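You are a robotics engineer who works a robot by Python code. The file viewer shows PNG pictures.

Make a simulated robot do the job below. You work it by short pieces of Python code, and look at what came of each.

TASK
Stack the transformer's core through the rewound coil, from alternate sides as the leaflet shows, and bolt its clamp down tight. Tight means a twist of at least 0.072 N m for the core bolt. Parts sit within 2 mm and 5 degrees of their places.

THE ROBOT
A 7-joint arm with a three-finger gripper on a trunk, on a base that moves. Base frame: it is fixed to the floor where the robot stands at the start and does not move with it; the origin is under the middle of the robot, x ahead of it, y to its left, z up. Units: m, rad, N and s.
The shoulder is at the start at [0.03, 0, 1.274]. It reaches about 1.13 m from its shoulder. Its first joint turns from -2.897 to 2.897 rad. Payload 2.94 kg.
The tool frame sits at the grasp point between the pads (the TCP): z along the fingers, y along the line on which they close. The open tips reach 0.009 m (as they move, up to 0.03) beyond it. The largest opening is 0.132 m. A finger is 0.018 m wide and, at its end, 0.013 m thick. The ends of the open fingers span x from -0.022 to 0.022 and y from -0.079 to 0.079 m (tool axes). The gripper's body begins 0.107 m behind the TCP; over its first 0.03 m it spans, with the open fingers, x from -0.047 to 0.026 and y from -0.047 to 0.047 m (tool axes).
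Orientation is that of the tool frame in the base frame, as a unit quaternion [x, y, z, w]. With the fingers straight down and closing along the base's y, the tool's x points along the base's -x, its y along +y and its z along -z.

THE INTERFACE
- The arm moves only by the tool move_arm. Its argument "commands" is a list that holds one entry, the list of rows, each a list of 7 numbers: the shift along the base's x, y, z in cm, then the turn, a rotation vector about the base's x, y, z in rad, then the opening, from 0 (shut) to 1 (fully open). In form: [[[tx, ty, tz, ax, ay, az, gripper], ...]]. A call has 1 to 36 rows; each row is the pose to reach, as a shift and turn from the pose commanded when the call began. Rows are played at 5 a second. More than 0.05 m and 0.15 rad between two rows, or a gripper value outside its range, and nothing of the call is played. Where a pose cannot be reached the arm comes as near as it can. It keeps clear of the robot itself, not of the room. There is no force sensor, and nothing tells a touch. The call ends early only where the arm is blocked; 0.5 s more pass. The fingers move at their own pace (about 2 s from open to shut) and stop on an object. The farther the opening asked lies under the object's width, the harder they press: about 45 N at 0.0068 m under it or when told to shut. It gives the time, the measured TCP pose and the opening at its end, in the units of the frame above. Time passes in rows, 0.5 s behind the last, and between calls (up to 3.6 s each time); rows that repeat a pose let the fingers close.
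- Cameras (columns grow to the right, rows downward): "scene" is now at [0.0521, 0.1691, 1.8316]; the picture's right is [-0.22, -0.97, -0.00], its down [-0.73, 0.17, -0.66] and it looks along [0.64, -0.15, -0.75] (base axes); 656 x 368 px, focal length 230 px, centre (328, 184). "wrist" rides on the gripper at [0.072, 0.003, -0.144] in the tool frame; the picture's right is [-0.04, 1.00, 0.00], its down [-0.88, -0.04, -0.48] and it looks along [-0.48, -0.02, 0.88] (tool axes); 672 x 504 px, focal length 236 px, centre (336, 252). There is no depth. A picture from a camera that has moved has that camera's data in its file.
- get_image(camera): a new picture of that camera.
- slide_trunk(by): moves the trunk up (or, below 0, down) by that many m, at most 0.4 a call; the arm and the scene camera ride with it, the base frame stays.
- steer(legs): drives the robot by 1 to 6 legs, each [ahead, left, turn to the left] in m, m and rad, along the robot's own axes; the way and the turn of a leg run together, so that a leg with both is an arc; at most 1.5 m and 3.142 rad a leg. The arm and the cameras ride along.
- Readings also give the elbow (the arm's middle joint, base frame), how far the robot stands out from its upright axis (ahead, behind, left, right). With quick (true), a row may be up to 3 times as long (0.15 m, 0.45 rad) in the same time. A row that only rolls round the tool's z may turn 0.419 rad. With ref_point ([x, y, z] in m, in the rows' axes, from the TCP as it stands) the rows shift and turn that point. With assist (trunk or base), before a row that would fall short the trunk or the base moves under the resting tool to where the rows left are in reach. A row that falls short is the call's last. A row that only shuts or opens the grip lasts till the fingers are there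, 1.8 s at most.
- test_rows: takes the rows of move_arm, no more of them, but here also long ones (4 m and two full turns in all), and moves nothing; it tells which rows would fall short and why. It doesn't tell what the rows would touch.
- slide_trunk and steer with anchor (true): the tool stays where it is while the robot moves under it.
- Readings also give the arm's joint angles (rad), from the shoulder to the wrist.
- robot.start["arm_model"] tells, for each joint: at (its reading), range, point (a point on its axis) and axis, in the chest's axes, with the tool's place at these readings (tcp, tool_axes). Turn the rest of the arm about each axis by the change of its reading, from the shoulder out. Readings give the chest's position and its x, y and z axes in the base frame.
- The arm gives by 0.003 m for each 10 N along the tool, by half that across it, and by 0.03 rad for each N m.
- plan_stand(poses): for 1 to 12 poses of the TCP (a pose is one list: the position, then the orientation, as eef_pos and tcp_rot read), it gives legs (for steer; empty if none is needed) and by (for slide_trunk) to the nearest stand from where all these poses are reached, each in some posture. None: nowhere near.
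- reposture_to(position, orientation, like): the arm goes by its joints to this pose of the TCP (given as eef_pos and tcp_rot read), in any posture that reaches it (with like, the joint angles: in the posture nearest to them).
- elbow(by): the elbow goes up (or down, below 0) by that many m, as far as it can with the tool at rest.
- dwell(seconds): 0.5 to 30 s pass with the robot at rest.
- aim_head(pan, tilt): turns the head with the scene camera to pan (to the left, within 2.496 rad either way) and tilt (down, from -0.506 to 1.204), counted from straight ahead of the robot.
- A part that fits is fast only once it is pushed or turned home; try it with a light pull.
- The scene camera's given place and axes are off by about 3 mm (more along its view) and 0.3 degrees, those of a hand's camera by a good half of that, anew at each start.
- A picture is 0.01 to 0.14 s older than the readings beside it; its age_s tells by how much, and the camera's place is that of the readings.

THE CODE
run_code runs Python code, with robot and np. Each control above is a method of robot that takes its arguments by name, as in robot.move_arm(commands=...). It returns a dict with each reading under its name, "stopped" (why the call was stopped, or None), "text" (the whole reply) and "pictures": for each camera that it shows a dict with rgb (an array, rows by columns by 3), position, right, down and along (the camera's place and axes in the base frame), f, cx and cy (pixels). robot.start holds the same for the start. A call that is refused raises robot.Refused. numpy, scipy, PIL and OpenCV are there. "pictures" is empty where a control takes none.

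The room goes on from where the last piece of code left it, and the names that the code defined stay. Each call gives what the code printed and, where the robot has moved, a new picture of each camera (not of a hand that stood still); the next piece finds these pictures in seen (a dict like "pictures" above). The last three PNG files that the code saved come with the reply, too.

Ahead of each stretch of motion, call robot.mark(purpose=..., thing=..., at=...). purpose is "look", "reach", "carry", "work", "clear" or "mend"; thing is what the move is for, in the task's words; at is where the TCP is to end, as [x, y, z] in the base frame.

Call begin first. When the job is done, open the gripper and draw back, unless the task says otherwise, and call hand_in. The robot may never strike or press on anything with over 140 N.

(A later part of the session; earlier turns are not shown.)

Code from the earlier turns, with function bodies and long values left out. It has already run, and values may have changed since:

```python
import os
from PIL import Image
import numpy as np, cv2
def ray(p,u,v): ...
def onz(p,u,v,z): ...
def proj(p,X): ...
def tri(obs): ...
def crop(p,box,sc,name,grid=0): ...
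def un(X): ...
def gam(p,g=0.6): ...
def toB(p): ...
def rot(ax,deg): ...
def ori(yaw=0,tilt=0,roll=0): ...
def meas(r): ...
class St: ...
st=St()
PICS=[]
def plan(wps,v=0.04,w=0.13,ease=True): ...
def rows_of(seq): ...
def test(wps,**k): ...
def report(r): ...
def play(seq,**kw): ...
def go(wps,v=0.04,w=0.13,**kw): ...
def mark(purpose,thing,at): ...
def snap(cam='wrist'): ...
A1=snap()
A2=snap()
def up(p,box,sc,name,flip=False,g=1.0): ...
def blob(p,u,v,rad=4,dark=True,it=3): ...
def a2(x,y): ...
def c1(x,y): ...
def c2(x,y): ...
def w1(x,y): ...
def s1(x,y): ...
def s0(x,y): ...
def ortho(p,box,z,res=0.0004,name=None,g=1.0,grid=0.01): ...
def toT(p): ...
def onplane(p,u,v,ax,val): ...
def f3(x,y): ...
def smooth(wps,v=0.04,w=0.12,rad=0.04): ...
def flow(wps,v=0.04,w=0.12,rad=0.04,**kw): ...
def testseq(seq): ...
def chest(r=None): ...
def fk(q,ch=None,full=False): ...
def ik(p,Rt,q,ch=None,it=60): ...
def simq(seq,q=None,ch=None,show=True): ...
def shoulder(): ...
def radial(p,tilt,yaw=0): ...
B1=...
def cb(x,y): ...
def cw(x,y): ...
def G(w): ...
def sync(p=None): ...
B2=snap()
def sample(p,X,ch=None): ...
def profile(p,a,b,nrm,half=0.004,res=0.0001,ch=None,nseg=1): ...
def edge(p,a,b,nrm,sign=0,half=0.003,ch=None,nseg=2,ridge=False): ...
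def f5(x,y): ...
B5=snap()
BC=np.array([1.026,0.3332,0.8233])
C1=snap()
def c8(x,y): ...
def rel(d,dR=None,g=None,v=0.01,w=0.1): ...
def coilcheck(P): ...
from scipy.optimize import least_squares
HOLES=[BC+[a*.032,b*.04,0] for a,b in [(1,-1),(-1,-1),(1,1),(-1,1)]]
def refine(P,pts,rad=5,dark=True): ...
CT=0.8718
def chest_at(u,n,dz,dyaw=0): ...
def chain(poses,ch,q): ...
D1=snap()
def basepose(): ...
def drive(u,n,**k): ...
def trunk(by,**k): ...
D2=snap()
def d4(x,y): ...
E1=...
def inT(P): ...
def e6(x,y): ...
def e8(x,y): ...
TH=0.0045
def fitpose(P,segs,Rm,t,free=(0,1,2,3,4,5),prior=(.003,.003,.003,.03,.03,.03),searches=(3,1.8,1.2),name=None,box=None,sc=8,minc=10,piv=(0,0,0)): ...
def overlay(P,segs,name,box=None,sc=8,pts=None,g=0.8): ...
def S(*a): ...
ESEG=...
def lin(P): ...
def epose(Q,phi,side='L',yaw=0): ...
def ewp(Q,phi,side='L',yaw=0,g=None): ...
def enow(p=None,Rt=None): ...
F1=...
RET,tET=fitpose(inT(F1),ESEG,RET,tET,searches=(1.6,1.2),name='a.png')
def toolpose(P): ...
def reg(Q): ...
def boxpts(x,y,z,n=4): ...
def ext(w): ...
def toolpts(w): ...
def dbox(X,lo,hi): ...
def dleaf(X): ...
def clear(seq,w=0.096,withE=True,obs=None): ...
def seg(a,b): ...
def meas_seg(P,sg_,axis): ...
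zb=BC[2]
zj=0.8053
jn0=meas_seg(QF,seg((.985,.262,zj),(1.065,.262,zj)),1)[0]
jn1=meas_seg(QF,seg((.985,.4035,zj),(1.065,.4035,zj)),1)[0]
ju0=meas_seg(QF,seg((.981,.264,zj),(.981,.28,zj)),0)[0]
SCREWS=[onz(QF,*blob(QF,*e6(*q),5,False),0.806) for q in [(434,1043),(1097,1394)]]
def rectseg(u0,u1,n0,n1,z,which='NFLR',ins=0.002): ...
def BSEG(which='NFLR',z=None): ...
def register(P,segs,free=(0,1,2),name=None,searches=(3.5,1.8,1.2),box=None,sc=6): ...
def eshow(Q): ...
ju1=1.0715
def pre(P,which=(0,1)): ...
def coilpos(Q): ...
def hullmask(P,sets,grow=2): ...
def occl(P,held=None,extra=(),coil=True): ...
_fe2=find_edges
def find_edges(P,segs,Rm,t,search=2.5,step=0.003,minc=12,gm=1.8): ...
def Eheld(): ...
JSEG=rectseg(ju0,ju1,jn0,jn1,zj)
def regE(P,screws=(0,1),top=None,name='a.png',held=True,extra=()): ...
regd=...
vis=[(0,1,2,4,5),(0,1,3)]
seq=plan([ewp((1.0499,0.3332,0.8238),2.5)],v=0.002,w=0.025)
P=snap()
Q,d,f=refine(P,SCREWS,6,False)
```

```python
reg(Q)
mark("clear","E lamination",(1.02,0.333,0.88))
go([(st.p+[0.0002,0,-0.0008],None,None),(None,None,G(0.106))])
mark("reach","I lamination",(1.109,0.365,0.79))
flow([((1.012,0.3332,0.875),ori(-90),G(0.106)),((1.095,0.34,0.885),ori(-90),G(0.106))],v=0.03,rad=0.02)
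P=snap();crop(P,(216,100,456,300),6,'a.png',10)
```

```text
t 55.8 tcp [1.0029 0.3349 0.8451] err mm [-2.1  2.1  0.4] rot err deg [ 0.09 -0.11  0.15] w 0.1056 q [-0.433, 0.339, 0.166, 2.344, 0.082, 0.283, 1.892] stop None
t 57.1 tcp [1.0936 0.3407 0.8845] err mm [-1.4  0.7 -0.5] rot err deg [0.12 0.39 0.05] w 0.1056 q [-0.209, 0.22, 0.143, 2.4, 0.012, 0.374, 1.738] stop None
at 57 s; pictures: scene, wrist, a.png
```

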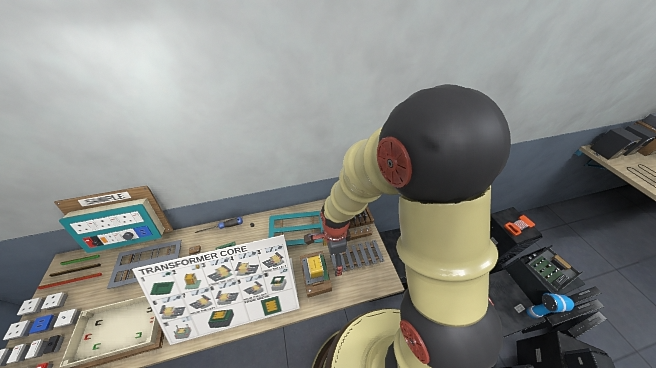

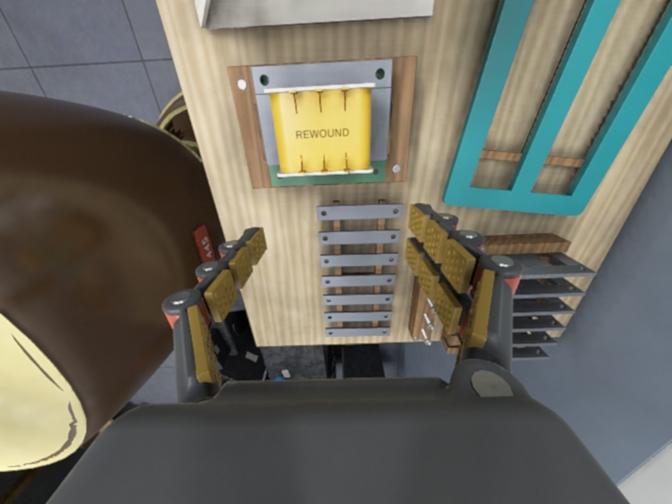

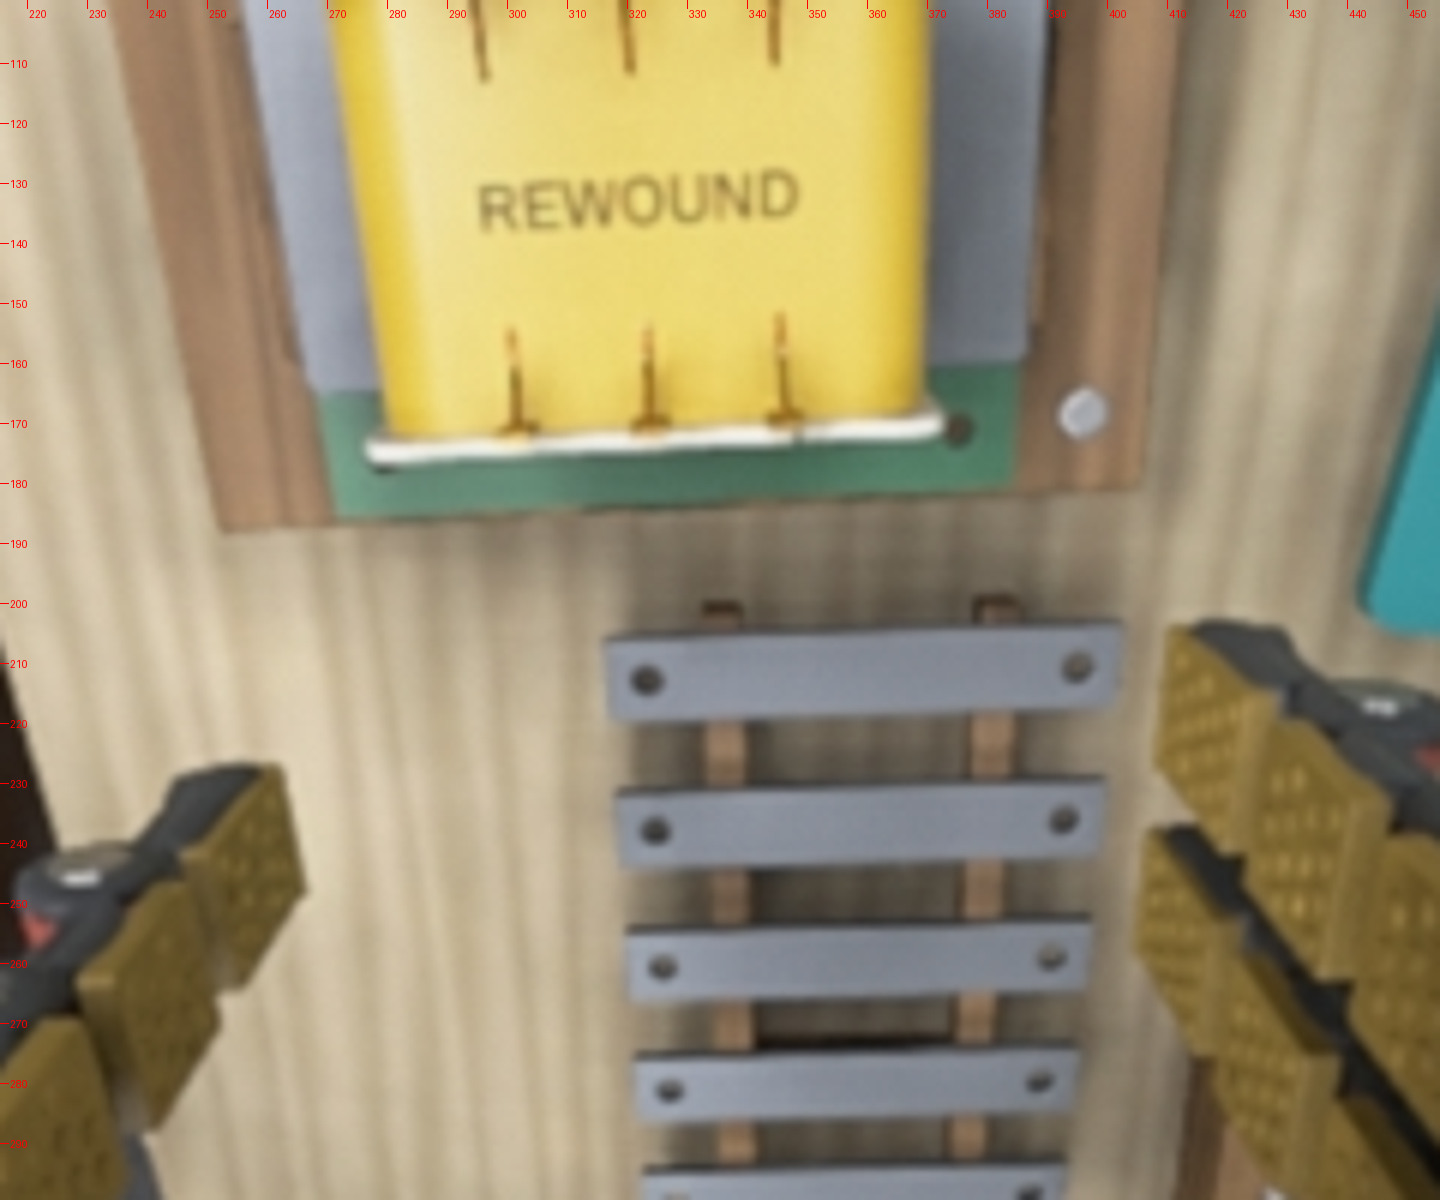

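```python
Q,d,f=refine(P,SCREWS,6,False);print(d,f)
def ltop(k): return BC[2]+k*TH
def Eworld(side,k):
    return (np.eye(3),np.array([.986,BC[1],ltop(k)])) if side=='L' else (rot('z',180),np.array([1.066,BC[1],ltop(k)]))
Q['mask']=occl(Q)
EOUT=[ESEG[i] for i in (0,1,2,7,8)]
R_,t_=fitpose(Q,EOUT,*Eworld('L',1),free=(0,1,2,5),searches=(2,1.2),name='a.png',sc=6)
ISEG=[S(-8,-46,0,-8,46,0),S(8,-46,0,8,46,0),S(-6,-48,0,6,-48,0),S(-6,48,0,6,48,0)]
IU=[1.1092+0.03115*i for i in range(7)];IN=[0.3648-0.0003*i for i in range(7)]
def Ipose(Q,i,z=0.7735):
    h=[onz(Q,*blob(Q,*proj(Q,[IU[i],IN[i]+sg*.04,z]),4),z) for sg in (-1,1)]
    d=h[1]-h[0];c=(h[0]+h[1])/2;yw=np.degrees(np.arctan2(-d[0],d[1]));print('I',i+1,c,'len %.1f yaw %.2f'%(np.linalg.norm(d)*1000,yw));return c,yw
for i in range(5): Ipose(Q,i)
Q.pop('mask')
R_,t_=fitpose(Q,ISEG,rot('z',-.7),[IU[0],IN[0],.7735],free=(0,1,2,5),searches=(2,1.2),name='b.png',sc=10);print(t_)
```

```text
[-0.5465 -0.6593 -1.3656] [-0.0271  0.0498  0.0315 -0.0577]
fit n 69 rms 0.16 med 0.11 d mm [-0.71  0.19 -1.36] deg [0.   0.   0.02]
I 1 [1.1097 0.3644 0.7735] len 80.3 yaw -0.78
I 2 [1.1407 0.3642 0.7735] len 80.3 yaw -0.79
I 3 [1.1722 0.3638 0.7735] len 80.7 yaw -1.08
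I 4 [1.2032 0.3633 0.7735] len 80.5 yaw -0.70
I 5 [1.2345 0.3629 0.7735] len 80.6 yaw -0.51
fit n 62 rms 0.16 med 0.11 d mm [ 2.57 -1.01 -6.61] deg [0.   0.   0.18]
[1.1118 0.3638 0.7669]
at 57 s; pictures: a.png, b.png
```

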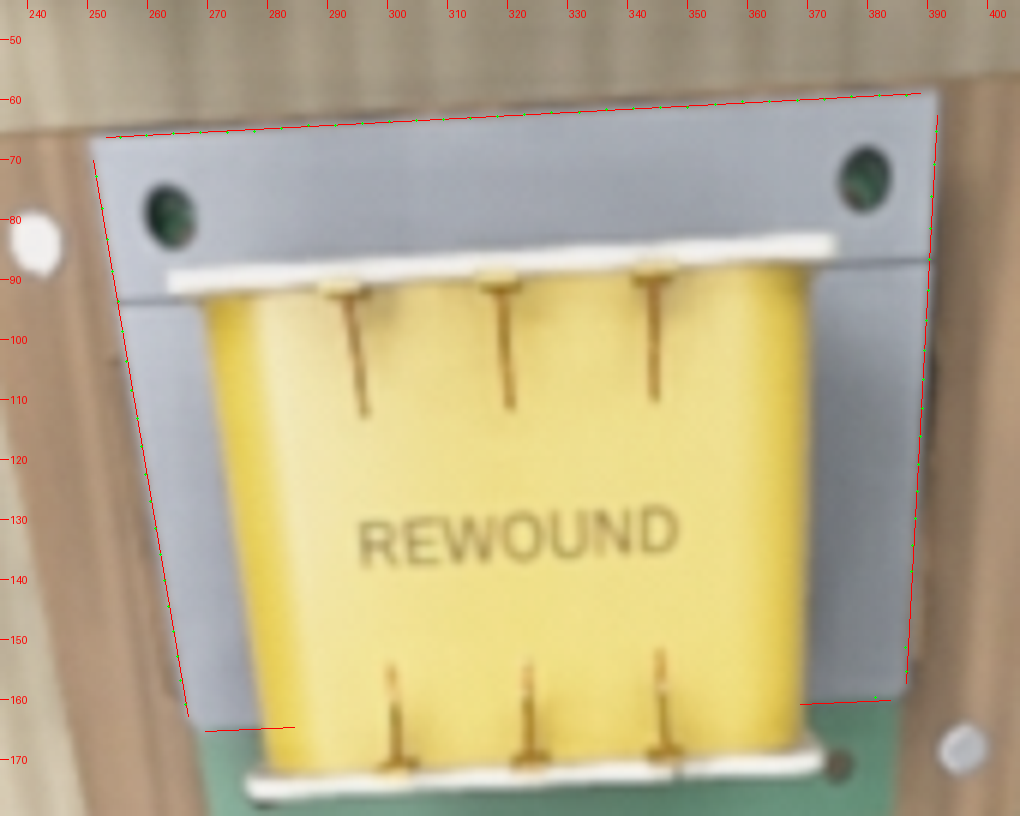

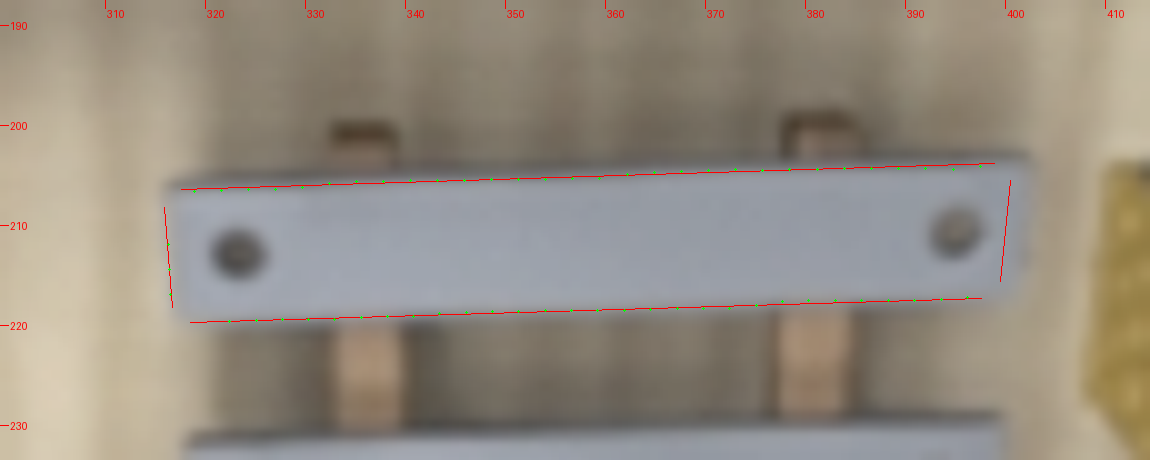

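```python
ZI=0.7745
reg(Q)
c,yw=Ipose(Q,0,ZI)
flow([((c[0]-0.0003,c[1],0.83),ori(-90+yw),G(0.105)),((c[0]-0.0003,c[1],ZI+0.0142+0.004),ori(-90+yw),G(0.105))],v=0.025,rad=0.01)
P=snap();T=inT(P)
def IinT(P,z0,x0=0.0,y0=0.0):
    T=inT(P);uv=[blob(T,*proj(T,[x0,y0+sg*.04,z0+0.001]),6) for sg in (-1,1)]
    def f(x): return (proj(T,np.array([[x[0]-sg*.04*x[3],x[1]+sg*.04,x[2]] for sg in (-1,1)]))-uv).ravel()
    x=least_squares(f,[x0,y0,z0,0],x_scale=[1e-3,1e-3,1e-3,1e-2]).x;print('I in tool mm',(x[:3]*1000).round(2),'yaw %.2f'%np.degrees(x[3]));return x
IinT(P,0.018)
crop(P,(246,170,436,290),7,'a.png',10)
```

```text
I 1 [1.1093 0.3643 0.7745] len 80.0 yaw -0.78
t 58.3 tcp [1.1081 0.3661 0.7898] err mm [-0.9  1.8 -2.9] rot err deg [-0.08 -0.14 -0.14] w 0.1056 q [-0.166, 0.435, 0.25, 2.278, -0.009, 0.176, 1.73] stop None
I in tool mm [ 0.   -0.84 15.31] yaw -0.06
at 58 s; pictures: scene, wrist, a.png
```

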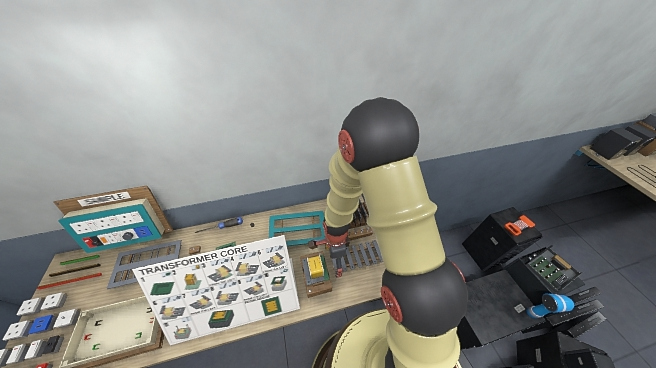

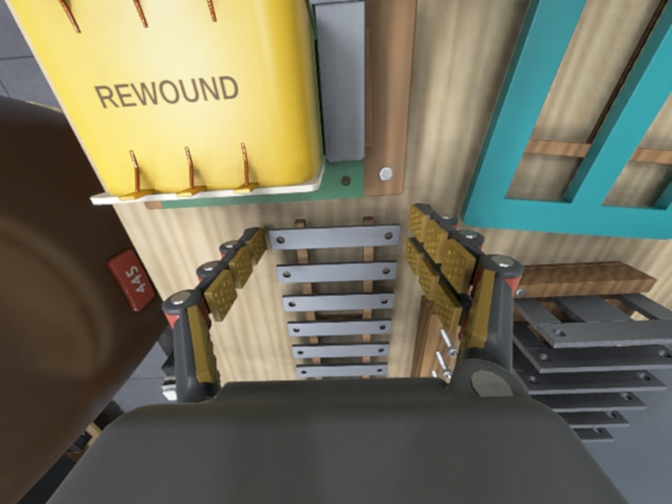

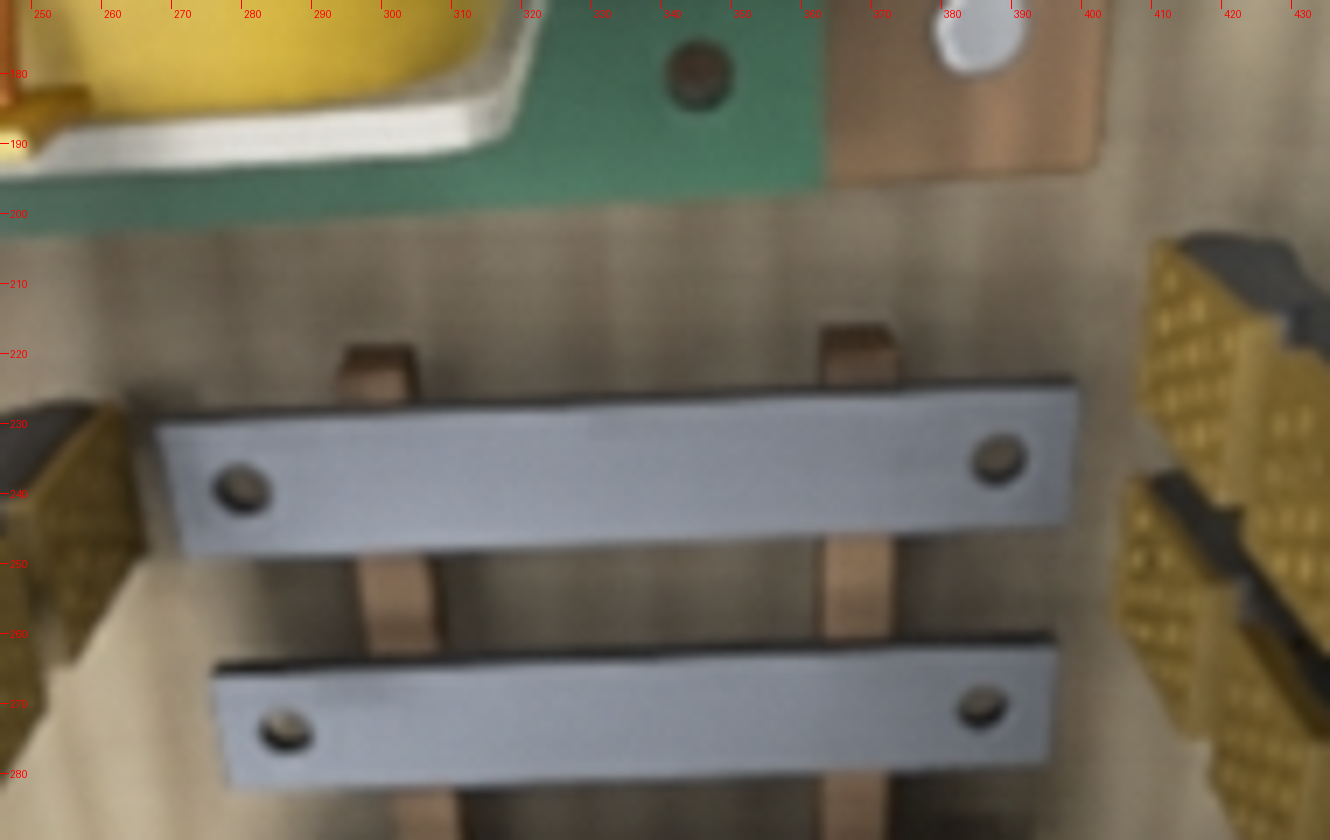

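```python
go([(st.p+[0,-0.0012,-0.0011],None,None),(None,None,G(0.0925))])
P=snap();x=IinT(P,0.0142)
sync()
mark("carry","I lamination",(1.058,0.333,0.842))
def ipose_(c,top,yaw,x,lean=0):
    Rt=rot('y',lean)@ori(yaw+np.degrees(x[3]));return np.array([c[0],c[1],top])-Rt@x[:3],Rt
p1,R1=ipose_((1.0635,0.3332),ltop(1)+0.009,-90,x)
flow([(st.p+[0,0,0.03],st.R,st.g),((1.095,0.345,p1[2]+0.004),R1,st.g),(p1,R1,st.g)],v=0.022,rad=0.012)
P=snap();crop(P,(226,110,456,290),6,'a.png',10)
```

```text
t 59.7 tcp [1.1084 0.3648 0.7905] err mm [-0.7  1.7 -1.1] rot err deg [ 0.03 -0.11 -0.14] w 0.0961 q [-0.168, 0.435, 0.251, 2.279, -0.021, 0.173, 1.742] stop None
I in tool mm [ 0.51 -0.03 14.12] yaw -0.01
t 61.2 tcp [1.0614 0.3337 0.8512] err mm [-2.6  0.5  0.3] rot err deg [-0.08 -0.14  0.17] w 0.0961 q [-0.302, 0.272, 0.213, 2.367, -0.002, 0.29, 1.84] stop None
at 61 s; pictures: scene, wrist, a.png
```

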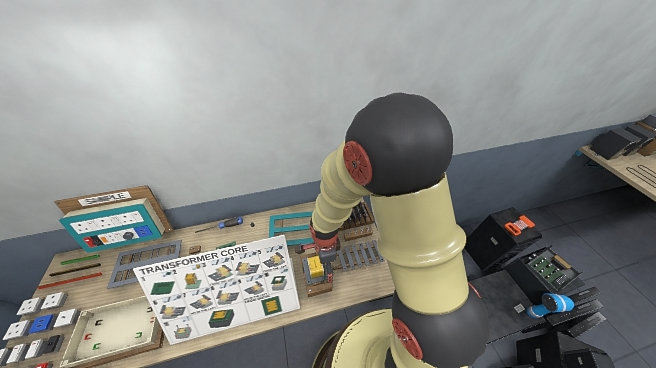

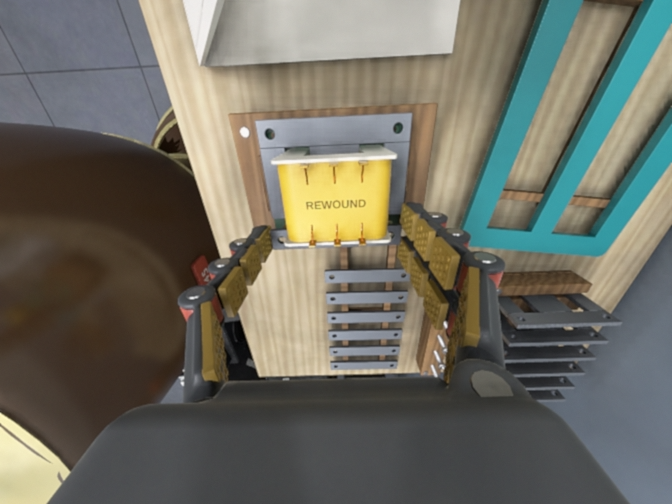

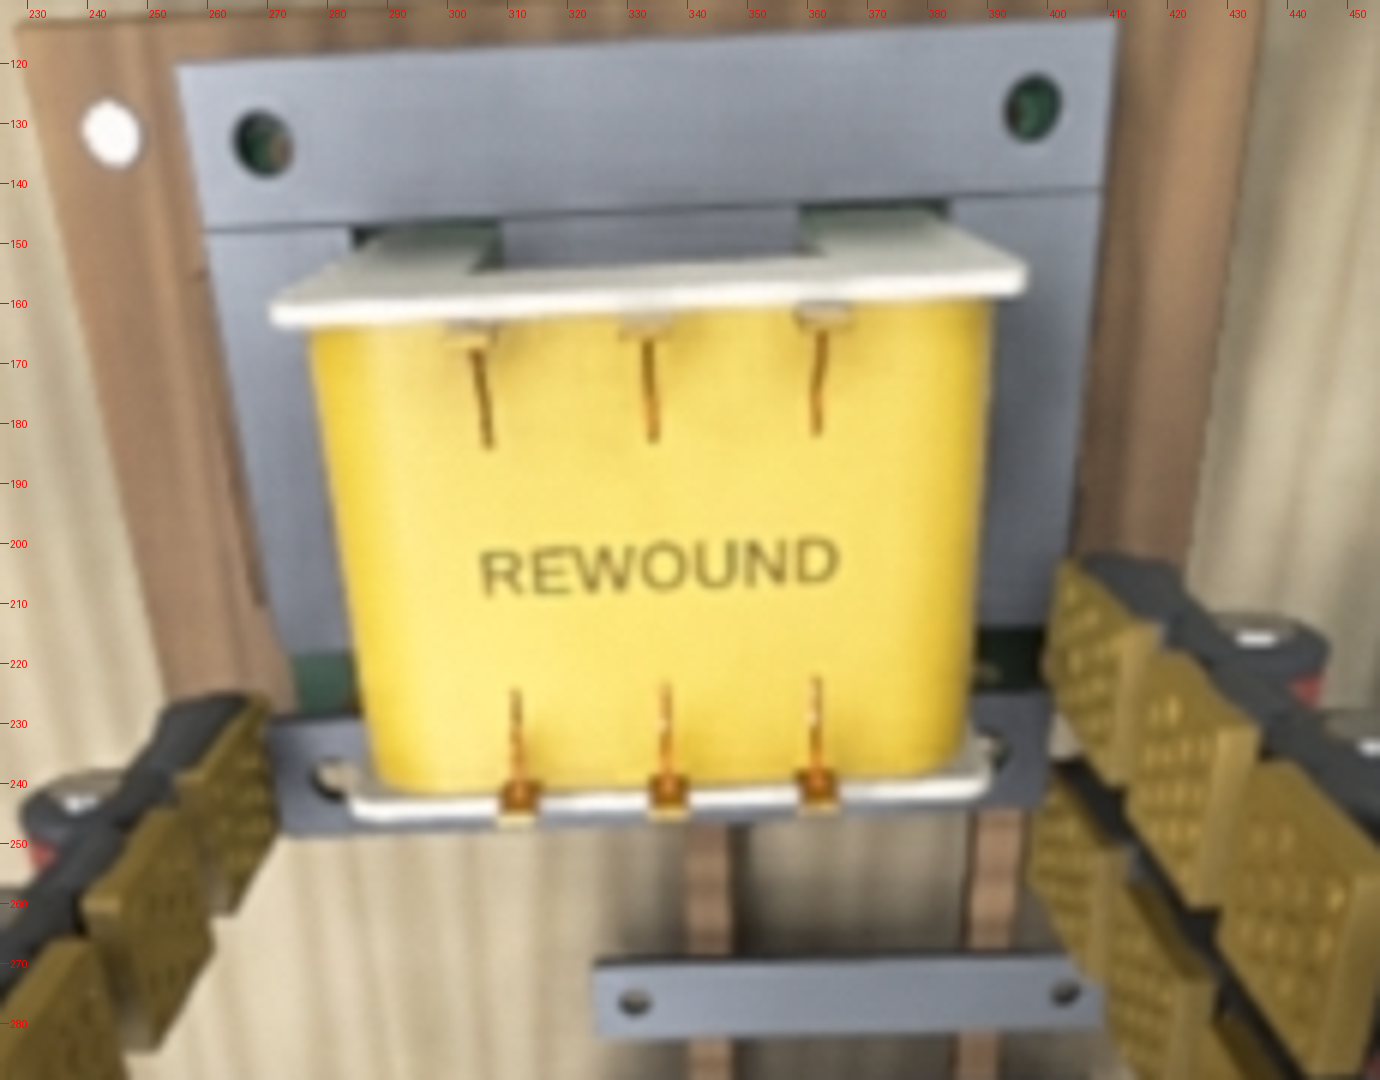

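```python
def circ(c,r,n=12):
    a=np.linspace(0,2*np.pi,n+1);p=np.array(c)+np.stack([r*np.cos(a),r*np.sin(a),0*a],1);return [(p[i],p[i+1]) for i in range(n)]
def holefit(P,X,r=0.003,search=(2.5,1.5)):
    X=np.array(X,float)
    for se in search:
        ob=find_edges(P,circ(X,r),np.eye(3),np.zeros(3),se,minc=5,gm=1.0)
        W=np.array([onz(P,*o[1],X[2]) for o in ob])[:,:2]
        sres=least_squares(lambda x:(np.linalg.norm(W-x[:2],axis=1)-x[2])*1000,[X[0],X[1],r],loss='soft_l1',f_scale=0.2,x_scale=1e-3)
        X[:2]=sres.x[:2];rr=sres.x[2]
    return X,rr,len(ob),np.median(np.abs(sres.fun))
def regH(P,holes,screw=0,verbose=True):
    """holes: two nominal hole centres 80 mm apart at known z -> height; screw -> xy"""
    Q=dict(P)
    for it in range(2):
        Q['position']=Q['position']+SCREWS[screw]-onz(Q,*blob(Q,*proj(Q,SCREWS[screw]),7,False),0.806)
        h=[holefit(Q,X) for X in holes];L=np.linalg.norm(h[0][0]-h[1][0]);L0=np.linalg.norm(np.array(holes[0])-holes[1])
        if it==0:
            Q['position']=Q['position']+[0,0,(Q['position'][2]-holes[0][2])*(L0/L-1)]
    if verbose: print('reg d',((Q['position']-P['position'])*1000).round(1),'holes off',[((a[0]-X)*1000)[:2].round(2) for a,X in zip(h,holes)],'r',[round(a[1]*1000,2) for a in h],[a[2:] for a in h])
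    return Q
def HL(side,k): return [np.array([BC[0]+(-.032 if side=='L' else .032),BC[1]+sg*.04,ltop(k)]) for sg in (-1,1)]
Q=regH(P,HL('L',1))
def ishow(Q,x):
    p,Rt=toolpose(Q);c=p+Rt@x[:3];yy=Rt@np.array([-x[3],1,0]);yy*=np.sign(yy[1]);print('I centre',c,'yaw %.2f roll %.2f'%(np.degrees(np.arctan2(-yy[0],yy[1])),np.degrees(yy[2])))
ishow(Q,x)
print('E tips',meas_seg(Q,seg((1.0495,.287,ltop(1)),(1.0495,.293,ltop(1))),0),meas_seg(Q,seg((1.0495,.374,ltop(1)),(1.0495,.380,ltop(1))),0),'E sides',meas_seg(Q,seg((.99,.2852,ltop(1)),(1.04,.2852,ltop(1))),1),meas_seg(Q,seg((.99,.3812,ltop(1)),(1.03,.3812,ltop(1))),1),'back',meas_seg(Q,seg((.986,.29,ltop(1)),(.986,.378,ltop(1))),0))
```

```text
reg d [-1.3  0.1 -0.6] holes off [array([-0.7 ,  0.54]), array([-0.89,  0.54])] r [np.float64(3.05), np.float64(2.96)] [(24, np.float64(0.014371470983138776)), (24, np.float64(0.048059783810846995))]
I centre [1.0627 0.332  0.8367] yaw 0.22 roll -0.13
E tips (np.float64(1.0492), np.float64(0.0001), 2) (np.float64(1.049), np.float64(0.0), 2) E sides (np.float64(0.2859), np.float64(0.0009), 16) (np.float64(0.3816), np.float64(0.0001), 13) back (np.float64(0.9855), np.float64(0.0001), 29)
at 61 s; pictures: none, as the robot has not moved
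```

```python
reg(Q)
pa,Ra=ipose_((1.0588,0.3335),ltop(1)+0.006,-90,x)
pb,Rb=ipose_((1.0584,0.3335),ltop(1)+0.0005,-90,x)
go([(pa,Ra,None),(pb,Rb,None)],v=0.003)
P=snap();Q=regH(P,HL('L',1));ishow(Q,x);crop(P,(226,110,456,290),6,'a.png',10)
```

```text
t 62.2 tcp [1.0571 0.3369 0.8449] err mm [-1.8  3.4  2.5] rot err deg [-0.47 -0.02  0.06] w 0.0961 q [-0.311, 0.291, 0.216, 2.347, 0.007, 0.291, 1.841] stop None
reg d [ 0.1 -0.5 -0.7] holes off [array([-0.79,  0.32]), array([-0.67,  0.32])] r [np.float64(3.06), np.float64(2.97)] [(24, np.float64(0.03799282333930422)), (24, np.float64(0.04526893761838311))]
I centre [1.059  0.3349 0.8316] yaw 0.02 roll -0.50
at 62 s; pictures: scene, wrist, a.png
```

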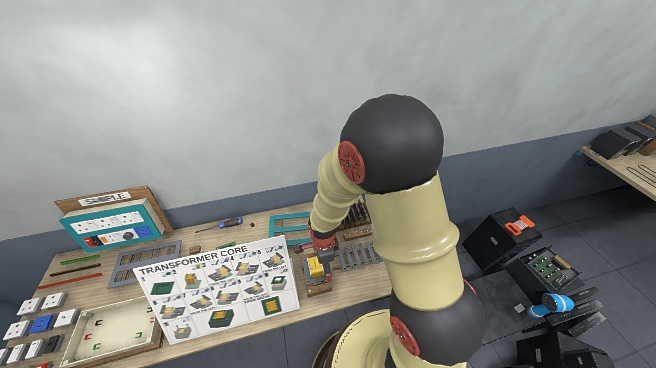

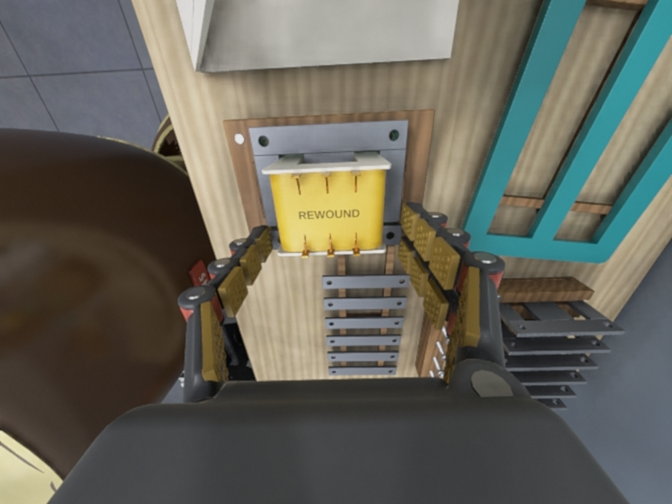

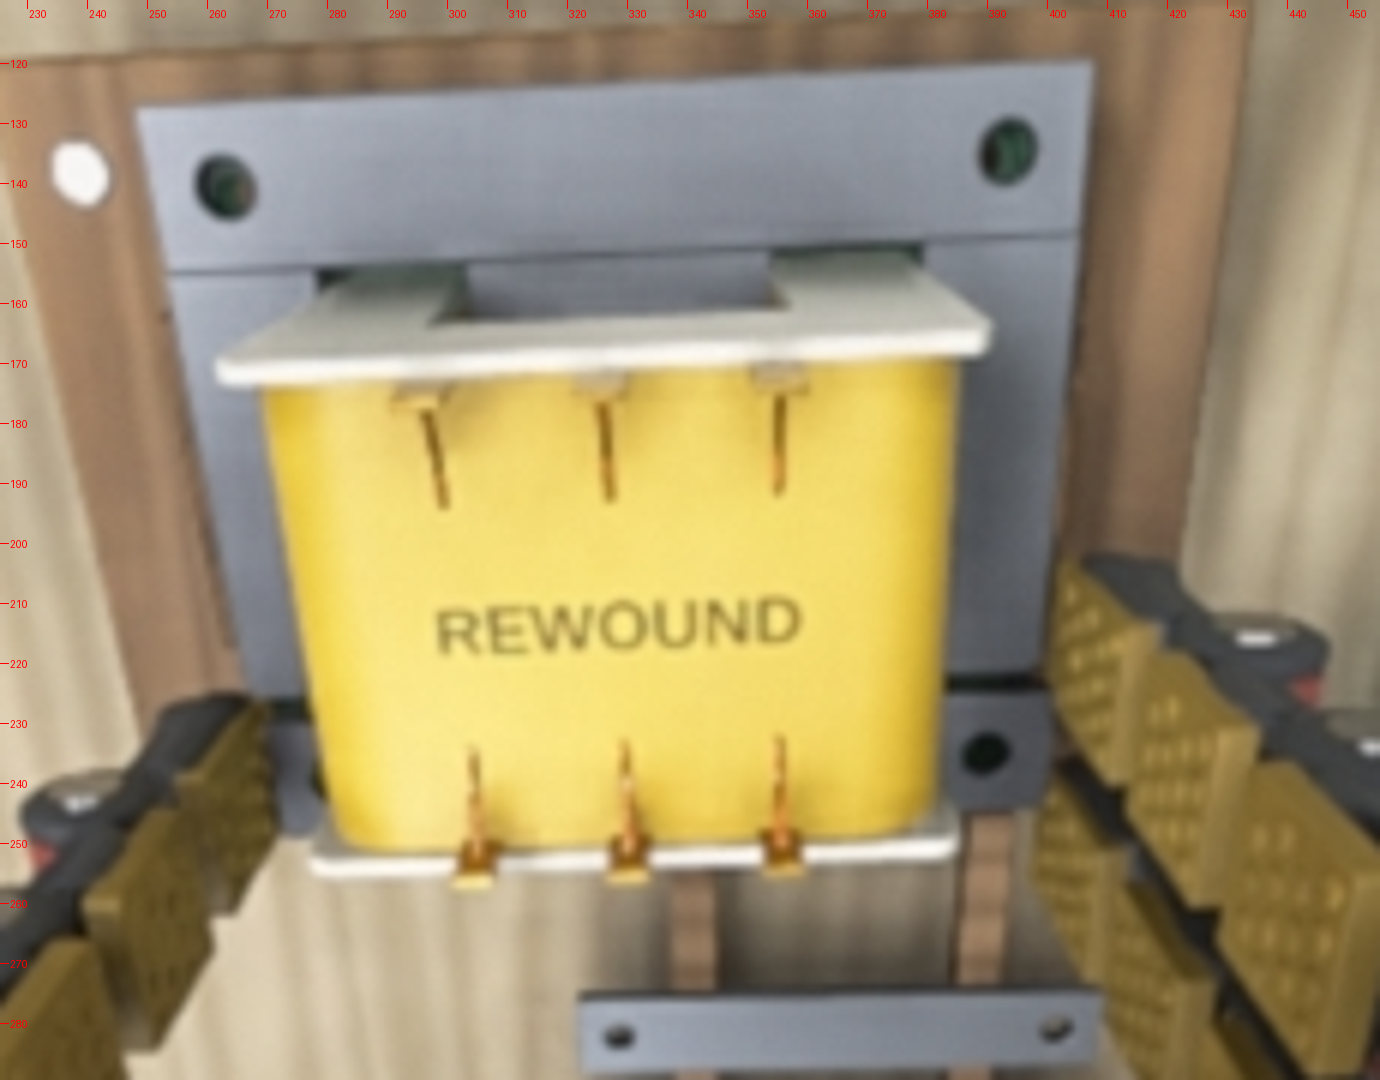

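```python
cands=[A1,D2,E1,PICS[-1],B2,B5]
ims=[]
for Pq in cands:
    T=inT(Pq);uv=proj(T,[0.0,Pq['w']/2,ext(Pq['w'])]);x0,y0=int(uv[0])-14,int(uv[1])-42
    im=crop(gam(Pq,0.7),(x0,y0,x0+36,y0+76),9,'t.png',5)
    from PIL import ImageDraw
    d=ImageDraw.Draw(im)
    for xx in (0.022,0.004,-0.004,-0.022):
        q=(proj(T,[xx,Pq['w']/2,ext(Pq['w'])])-[x0-.5,y0-.5])*9;d.ellipse([q[0]-2,q[1]-2,q[0]+2,q[1]+2],fill=(255,0,0))
        q=(proj(T,[xx,Pq['w']/2,ext(Pq['w'])+0.004])-[x0-.5,y0-.5])*9;d.ellipse([q[0]-2,q[1]-2,q[0]+2,q[1]+2],fill=(0,255,255))
    ims.append(np.array(im));print(Pq['w'],ext(Pq['w']))
Image.fromarray(np.hstack(ims)).save('a.png');os.remove('t.png')
```

```text
0.1319 0.00903747675888418
0.1124 0.015524913697832377
0.1066 0.017167836038392476
0.0961 0.01984459657777031
0.0716 0.024745476087890822
0.0461 0.028067926630935963
at 62 s; pictures: a.png
```

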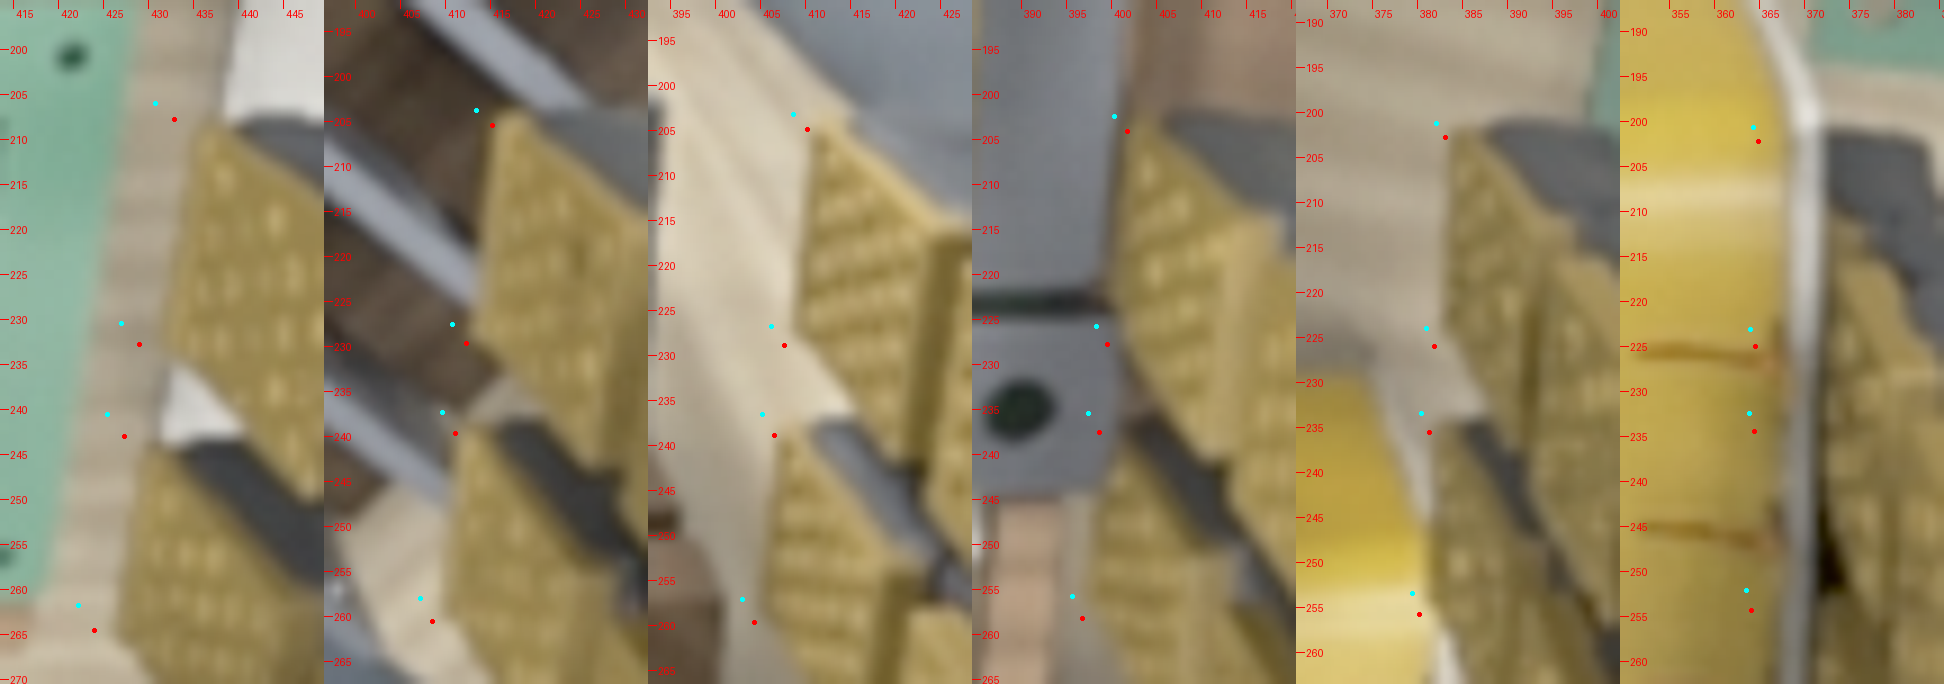

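```python
def ext(w): return 0.030-(0.07-np.sqrt(0.07**2-(w/2-0.016)**2))
mark("mend","I lamination",(1.058,0.333,0.842))
p0=st.p.copy()
go([(p0+[0,-0.0003,0.004],None,None),(p0+[-0.0004,-0.0012,0.004],None,None)],v=0.004)
P=snap();Q=regH(P,HL('L',1));ishow(Q,x)
```

```text
t 63.1 tcp [1.0592 0.3353 0.8465] err mm [0.7 3.  0.1] rot err deg [-0.08 -0.14  0.17] w 0.0961 q [-0.314, 0.283, 0.216, 2.356, 0.0, 0.283, 1.852] stop None
reg d [-0.1  0.9 -1. ] holes off [array([-0.84,  0.39]), array([-0.85,  0.39])] r [np.float64(3.03), np.float64(2.97)] [(24, np.float64(0.038766789545080546)), (24, np.float64(0.027179143934380912))]
I centre [1.0584 0.3335 0.8331] yaw 0.08 roll 0.00
at 63 s; pictures: scene, wrist
```

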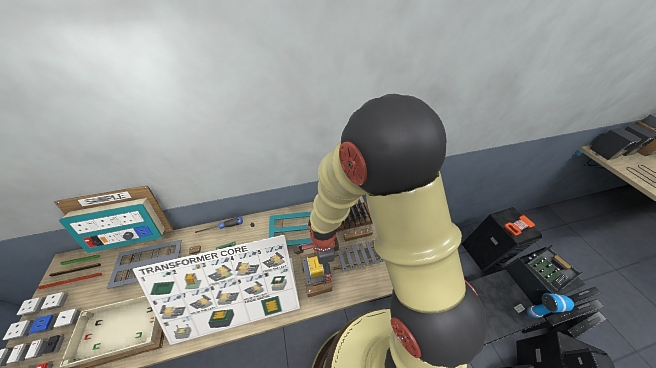

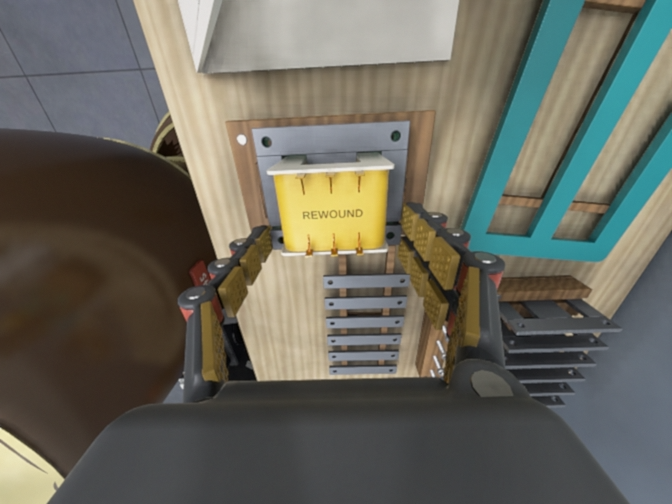

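```python
mark("carry","I lamination",(1.058,0.333,0.842))
go([(st.p+[-0.0002,-0.0005,-0.0045],None,None)],v=0.0025)
P=snap();Q=regH(P,HL('L',1));ishow(Q,x)
```

```text
t 63.7 tcp [1.0567 0.335  0.8449] err mm [-1.6  3.2  3. ] rot err deg [-0.11 -0.03  0.17] w 0.0961 q [-0.314, 0.288, 0.22, 2.354, 0.0, 0.278, 1.852] stop None
reg d [ 0.  -0.5 -1.2] holes off [array([-0.98,  0.12]), array([-0.74,  0.11])] r [np.float64(3.04), np.float64(2.95)] [(24, np.float64(0.020949537592867933)), (24, np.float64(0.035546504100157465))]
I centre [1.0582 0.333  0.831 ] yaw 0.07 roll -0.00
at 64 s; pictures: scene, wrist
```

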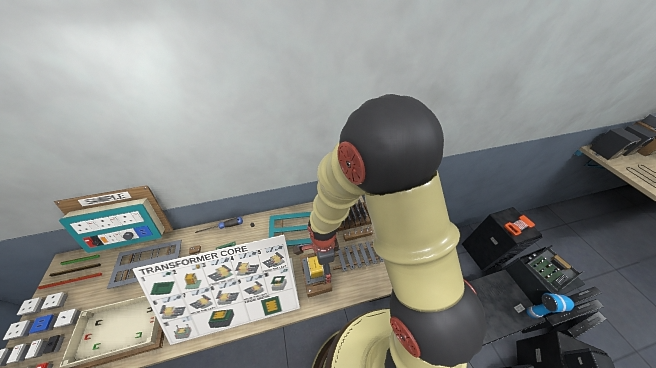

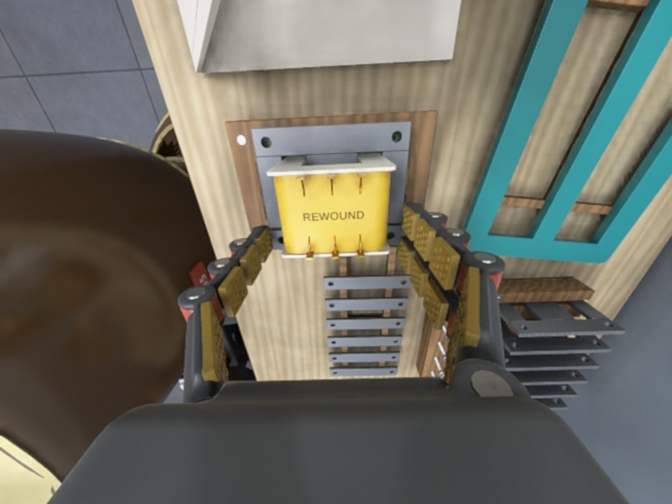

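```python
mark("clear","I lamination",(1.07,0.335,0.88))
go([(None,None,G(0.106))])
sync()
EU=[1.1655+0.025*k for k in range(7)];EN=0.5495
mark("reach","E lamination",(EU[5]+0.019,EN,0.812))
flow([((1.062,0.334,0.875),ori(-90),st.g),((1.125,0.345,0.905),rot('y',4)@ori(-90),st.g)],v=0.03,rad=0.015)
P=snap();Q,d,f=refine(P,SCREWS,7,False);print(d,f)
def layercheck(Q,k,name='a.png'):
    out=[]
    for sd in 'LR':
        for X in HL(sd,k):
            h=holefit(Q,X);out.append(((h[0]-X)[:2]*1000).round(1));print(sd,out[-1],'r %.2f'%(h[1]*1000),h[2],'%.2f'%h[3])
    ortho(Q,(0.97,0.275,1.085,0.395),ltop(k),0.00012,name)
layercheck(Q,1)
```

```text
t 64.7 tcp [1.0571 0.3338 0.8415] err mm [-1.2  2.  -0.4] rot err deg [-0.22 -0.06  0.17] w 0.1057 q [-0.316, 0.291, 0.223, 2.354, -0.003, 0.271, 1.857] stop None
t 66.0 tcp [1.1255 0.3467 0.9053] err mm [0.5 1.7 0.3] rot err deg [ 0.08  0.2  -0.34] w 0.1057 q [-0.072, 0.155, 0.168, 2.375, 0.173, 0.438, 1.459] stop None
[-0.1934 -1.7327 -1.6293] [-0.0525  0.0944  0.0592 -0.1065]
L [-0.8 -0.2] r 2.78 21 0.14
L [-0.7 -0.5] r 2.93 24 0.03
R [ 0.5 -0. ] r 2.86 24 0.05
R [ 0.4 -0.5] r 2.83 24 0.02
at 66 s; pictures: scene, wrist, a.png
```

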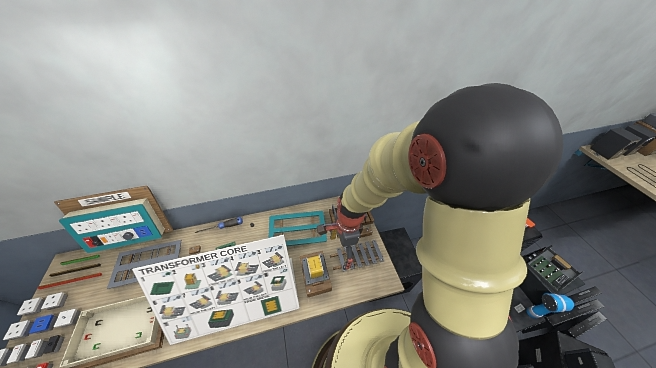

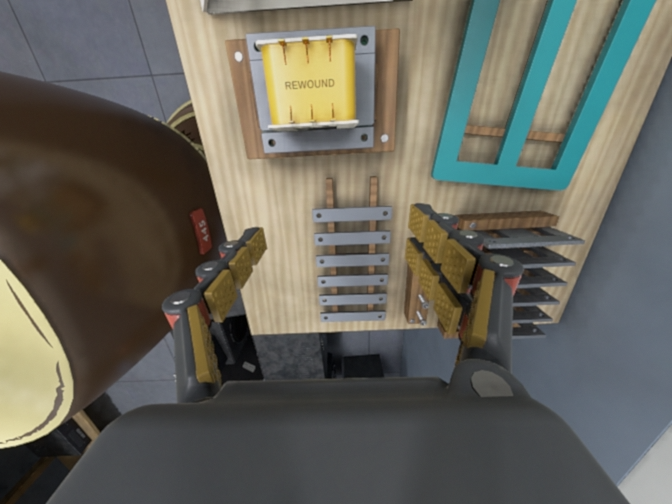

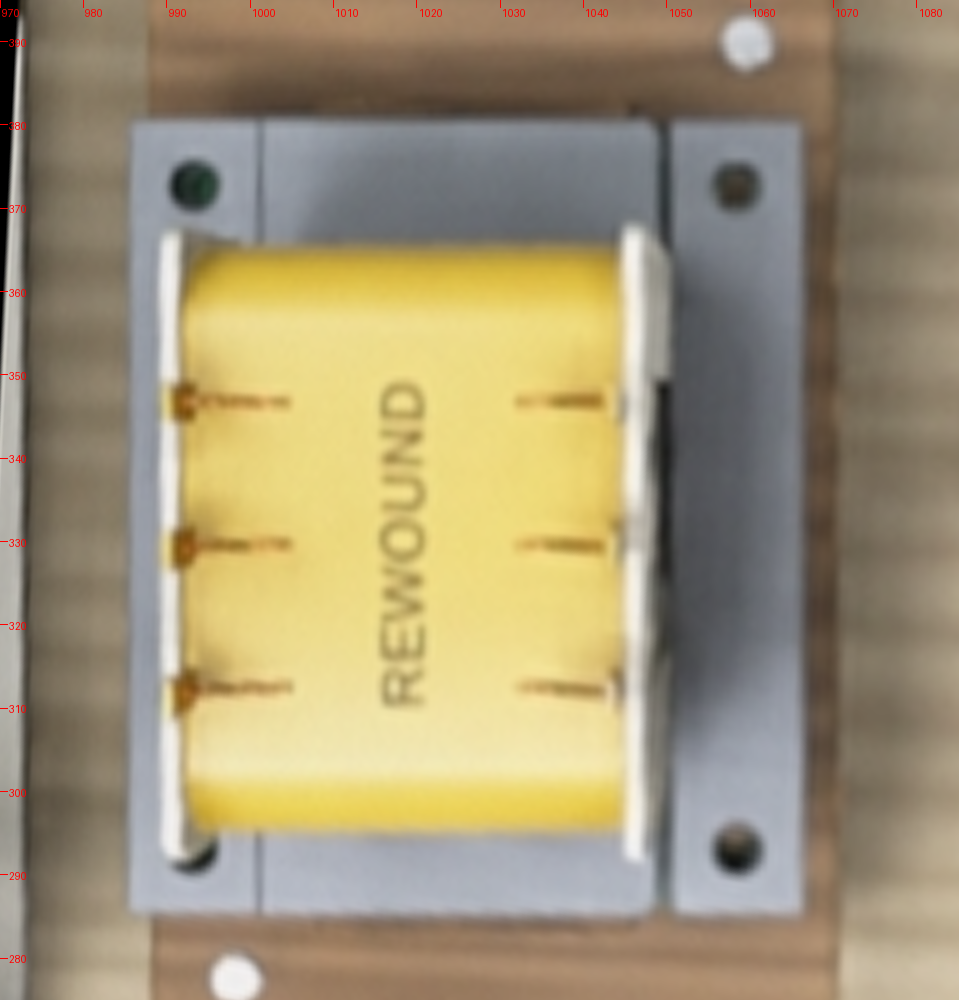

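```python
def RHa(al): return rot('y',90-al)@ori(-90)
def to_rack(k,al=0,zt=0.8145,so=0.011):
    sync()
    Rr=RHa(al);face=np.array([EU[k]+TH/2,EN,zt]);p=face-Rr[:,2]*(0.017+so)
    seq=smooth([(p+[-0.04,-0.07,0.095],RHa(al+30),G(0.106)),(p+[0.004,-0.002,0.05],RHa(al+5),G(0.106)),(p+[0,-0.0015,0],Rr,G(0.106))],v=0.035,w=0.13,rad=0.025)
    obs={'Es':((1.163,.501,.76),(EU[k]+.0023,.598,.8295)),'rack':((1.15,.497,.76),(1.3315,.602,.785)),'bolts':((1.19,.449,.76),(1.29,.459,.808))}
    clear(seq,0.106,False,obs)
    if testseq(seq): play(seq)
    return snap()
def EinRack(P,k,name='a.png'):
    p,Rt=toolpose(P);RE=rot('y',90);Rg=Rt.T@RE;tg=Rt.T@(np.array([EU[k]+TH/2,EN,0.8297])-p)
    T=inT(P)
    segs=[S(0,-46,0,0,46,0),S(2,-48,0,40,-48,0),S(2,48,0,40,48,0),S(18,-16,0,40,-16,0),S(18,16,0,40,16,0),S(15.5,-30,0,15.5,-18,0),S(15.5,18,0,15.5,30,0)]
    return fitpose(T,segs,Rg,tg,free=(0,1,2,5),searches=(3,1.6,1.2),name=name,minc=5,sc=7)
P=to_rack(5)
R_,t_=EinRack(P,5);print(t_)
```

```text
{'single-Es': np.float64(10.4), 'single-rack': np.float64(17.6), 'pair-Es': np.float64(9.0), 'pair-rack': np.float64(4.5)}
every row is in reach
t 69.0 tcp [1.3229 0.5477 0.8139] err mm [ 2.2 -0.3 -0.6] rot err deg [-0.    0.   -0.04] w 0.1057 q [0.623, 1.353, 0.103, 1.107, 0.997, 1.906, 0.471] stop None
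fit n 64 rms 0.20 med 0.10 d mm [-0.92 -0.11 -1.59] deg [0. 0. 0.]
[0.0172 0.0021 0.0333]
at 69 s; pictures: scene, wrist, a.png
```

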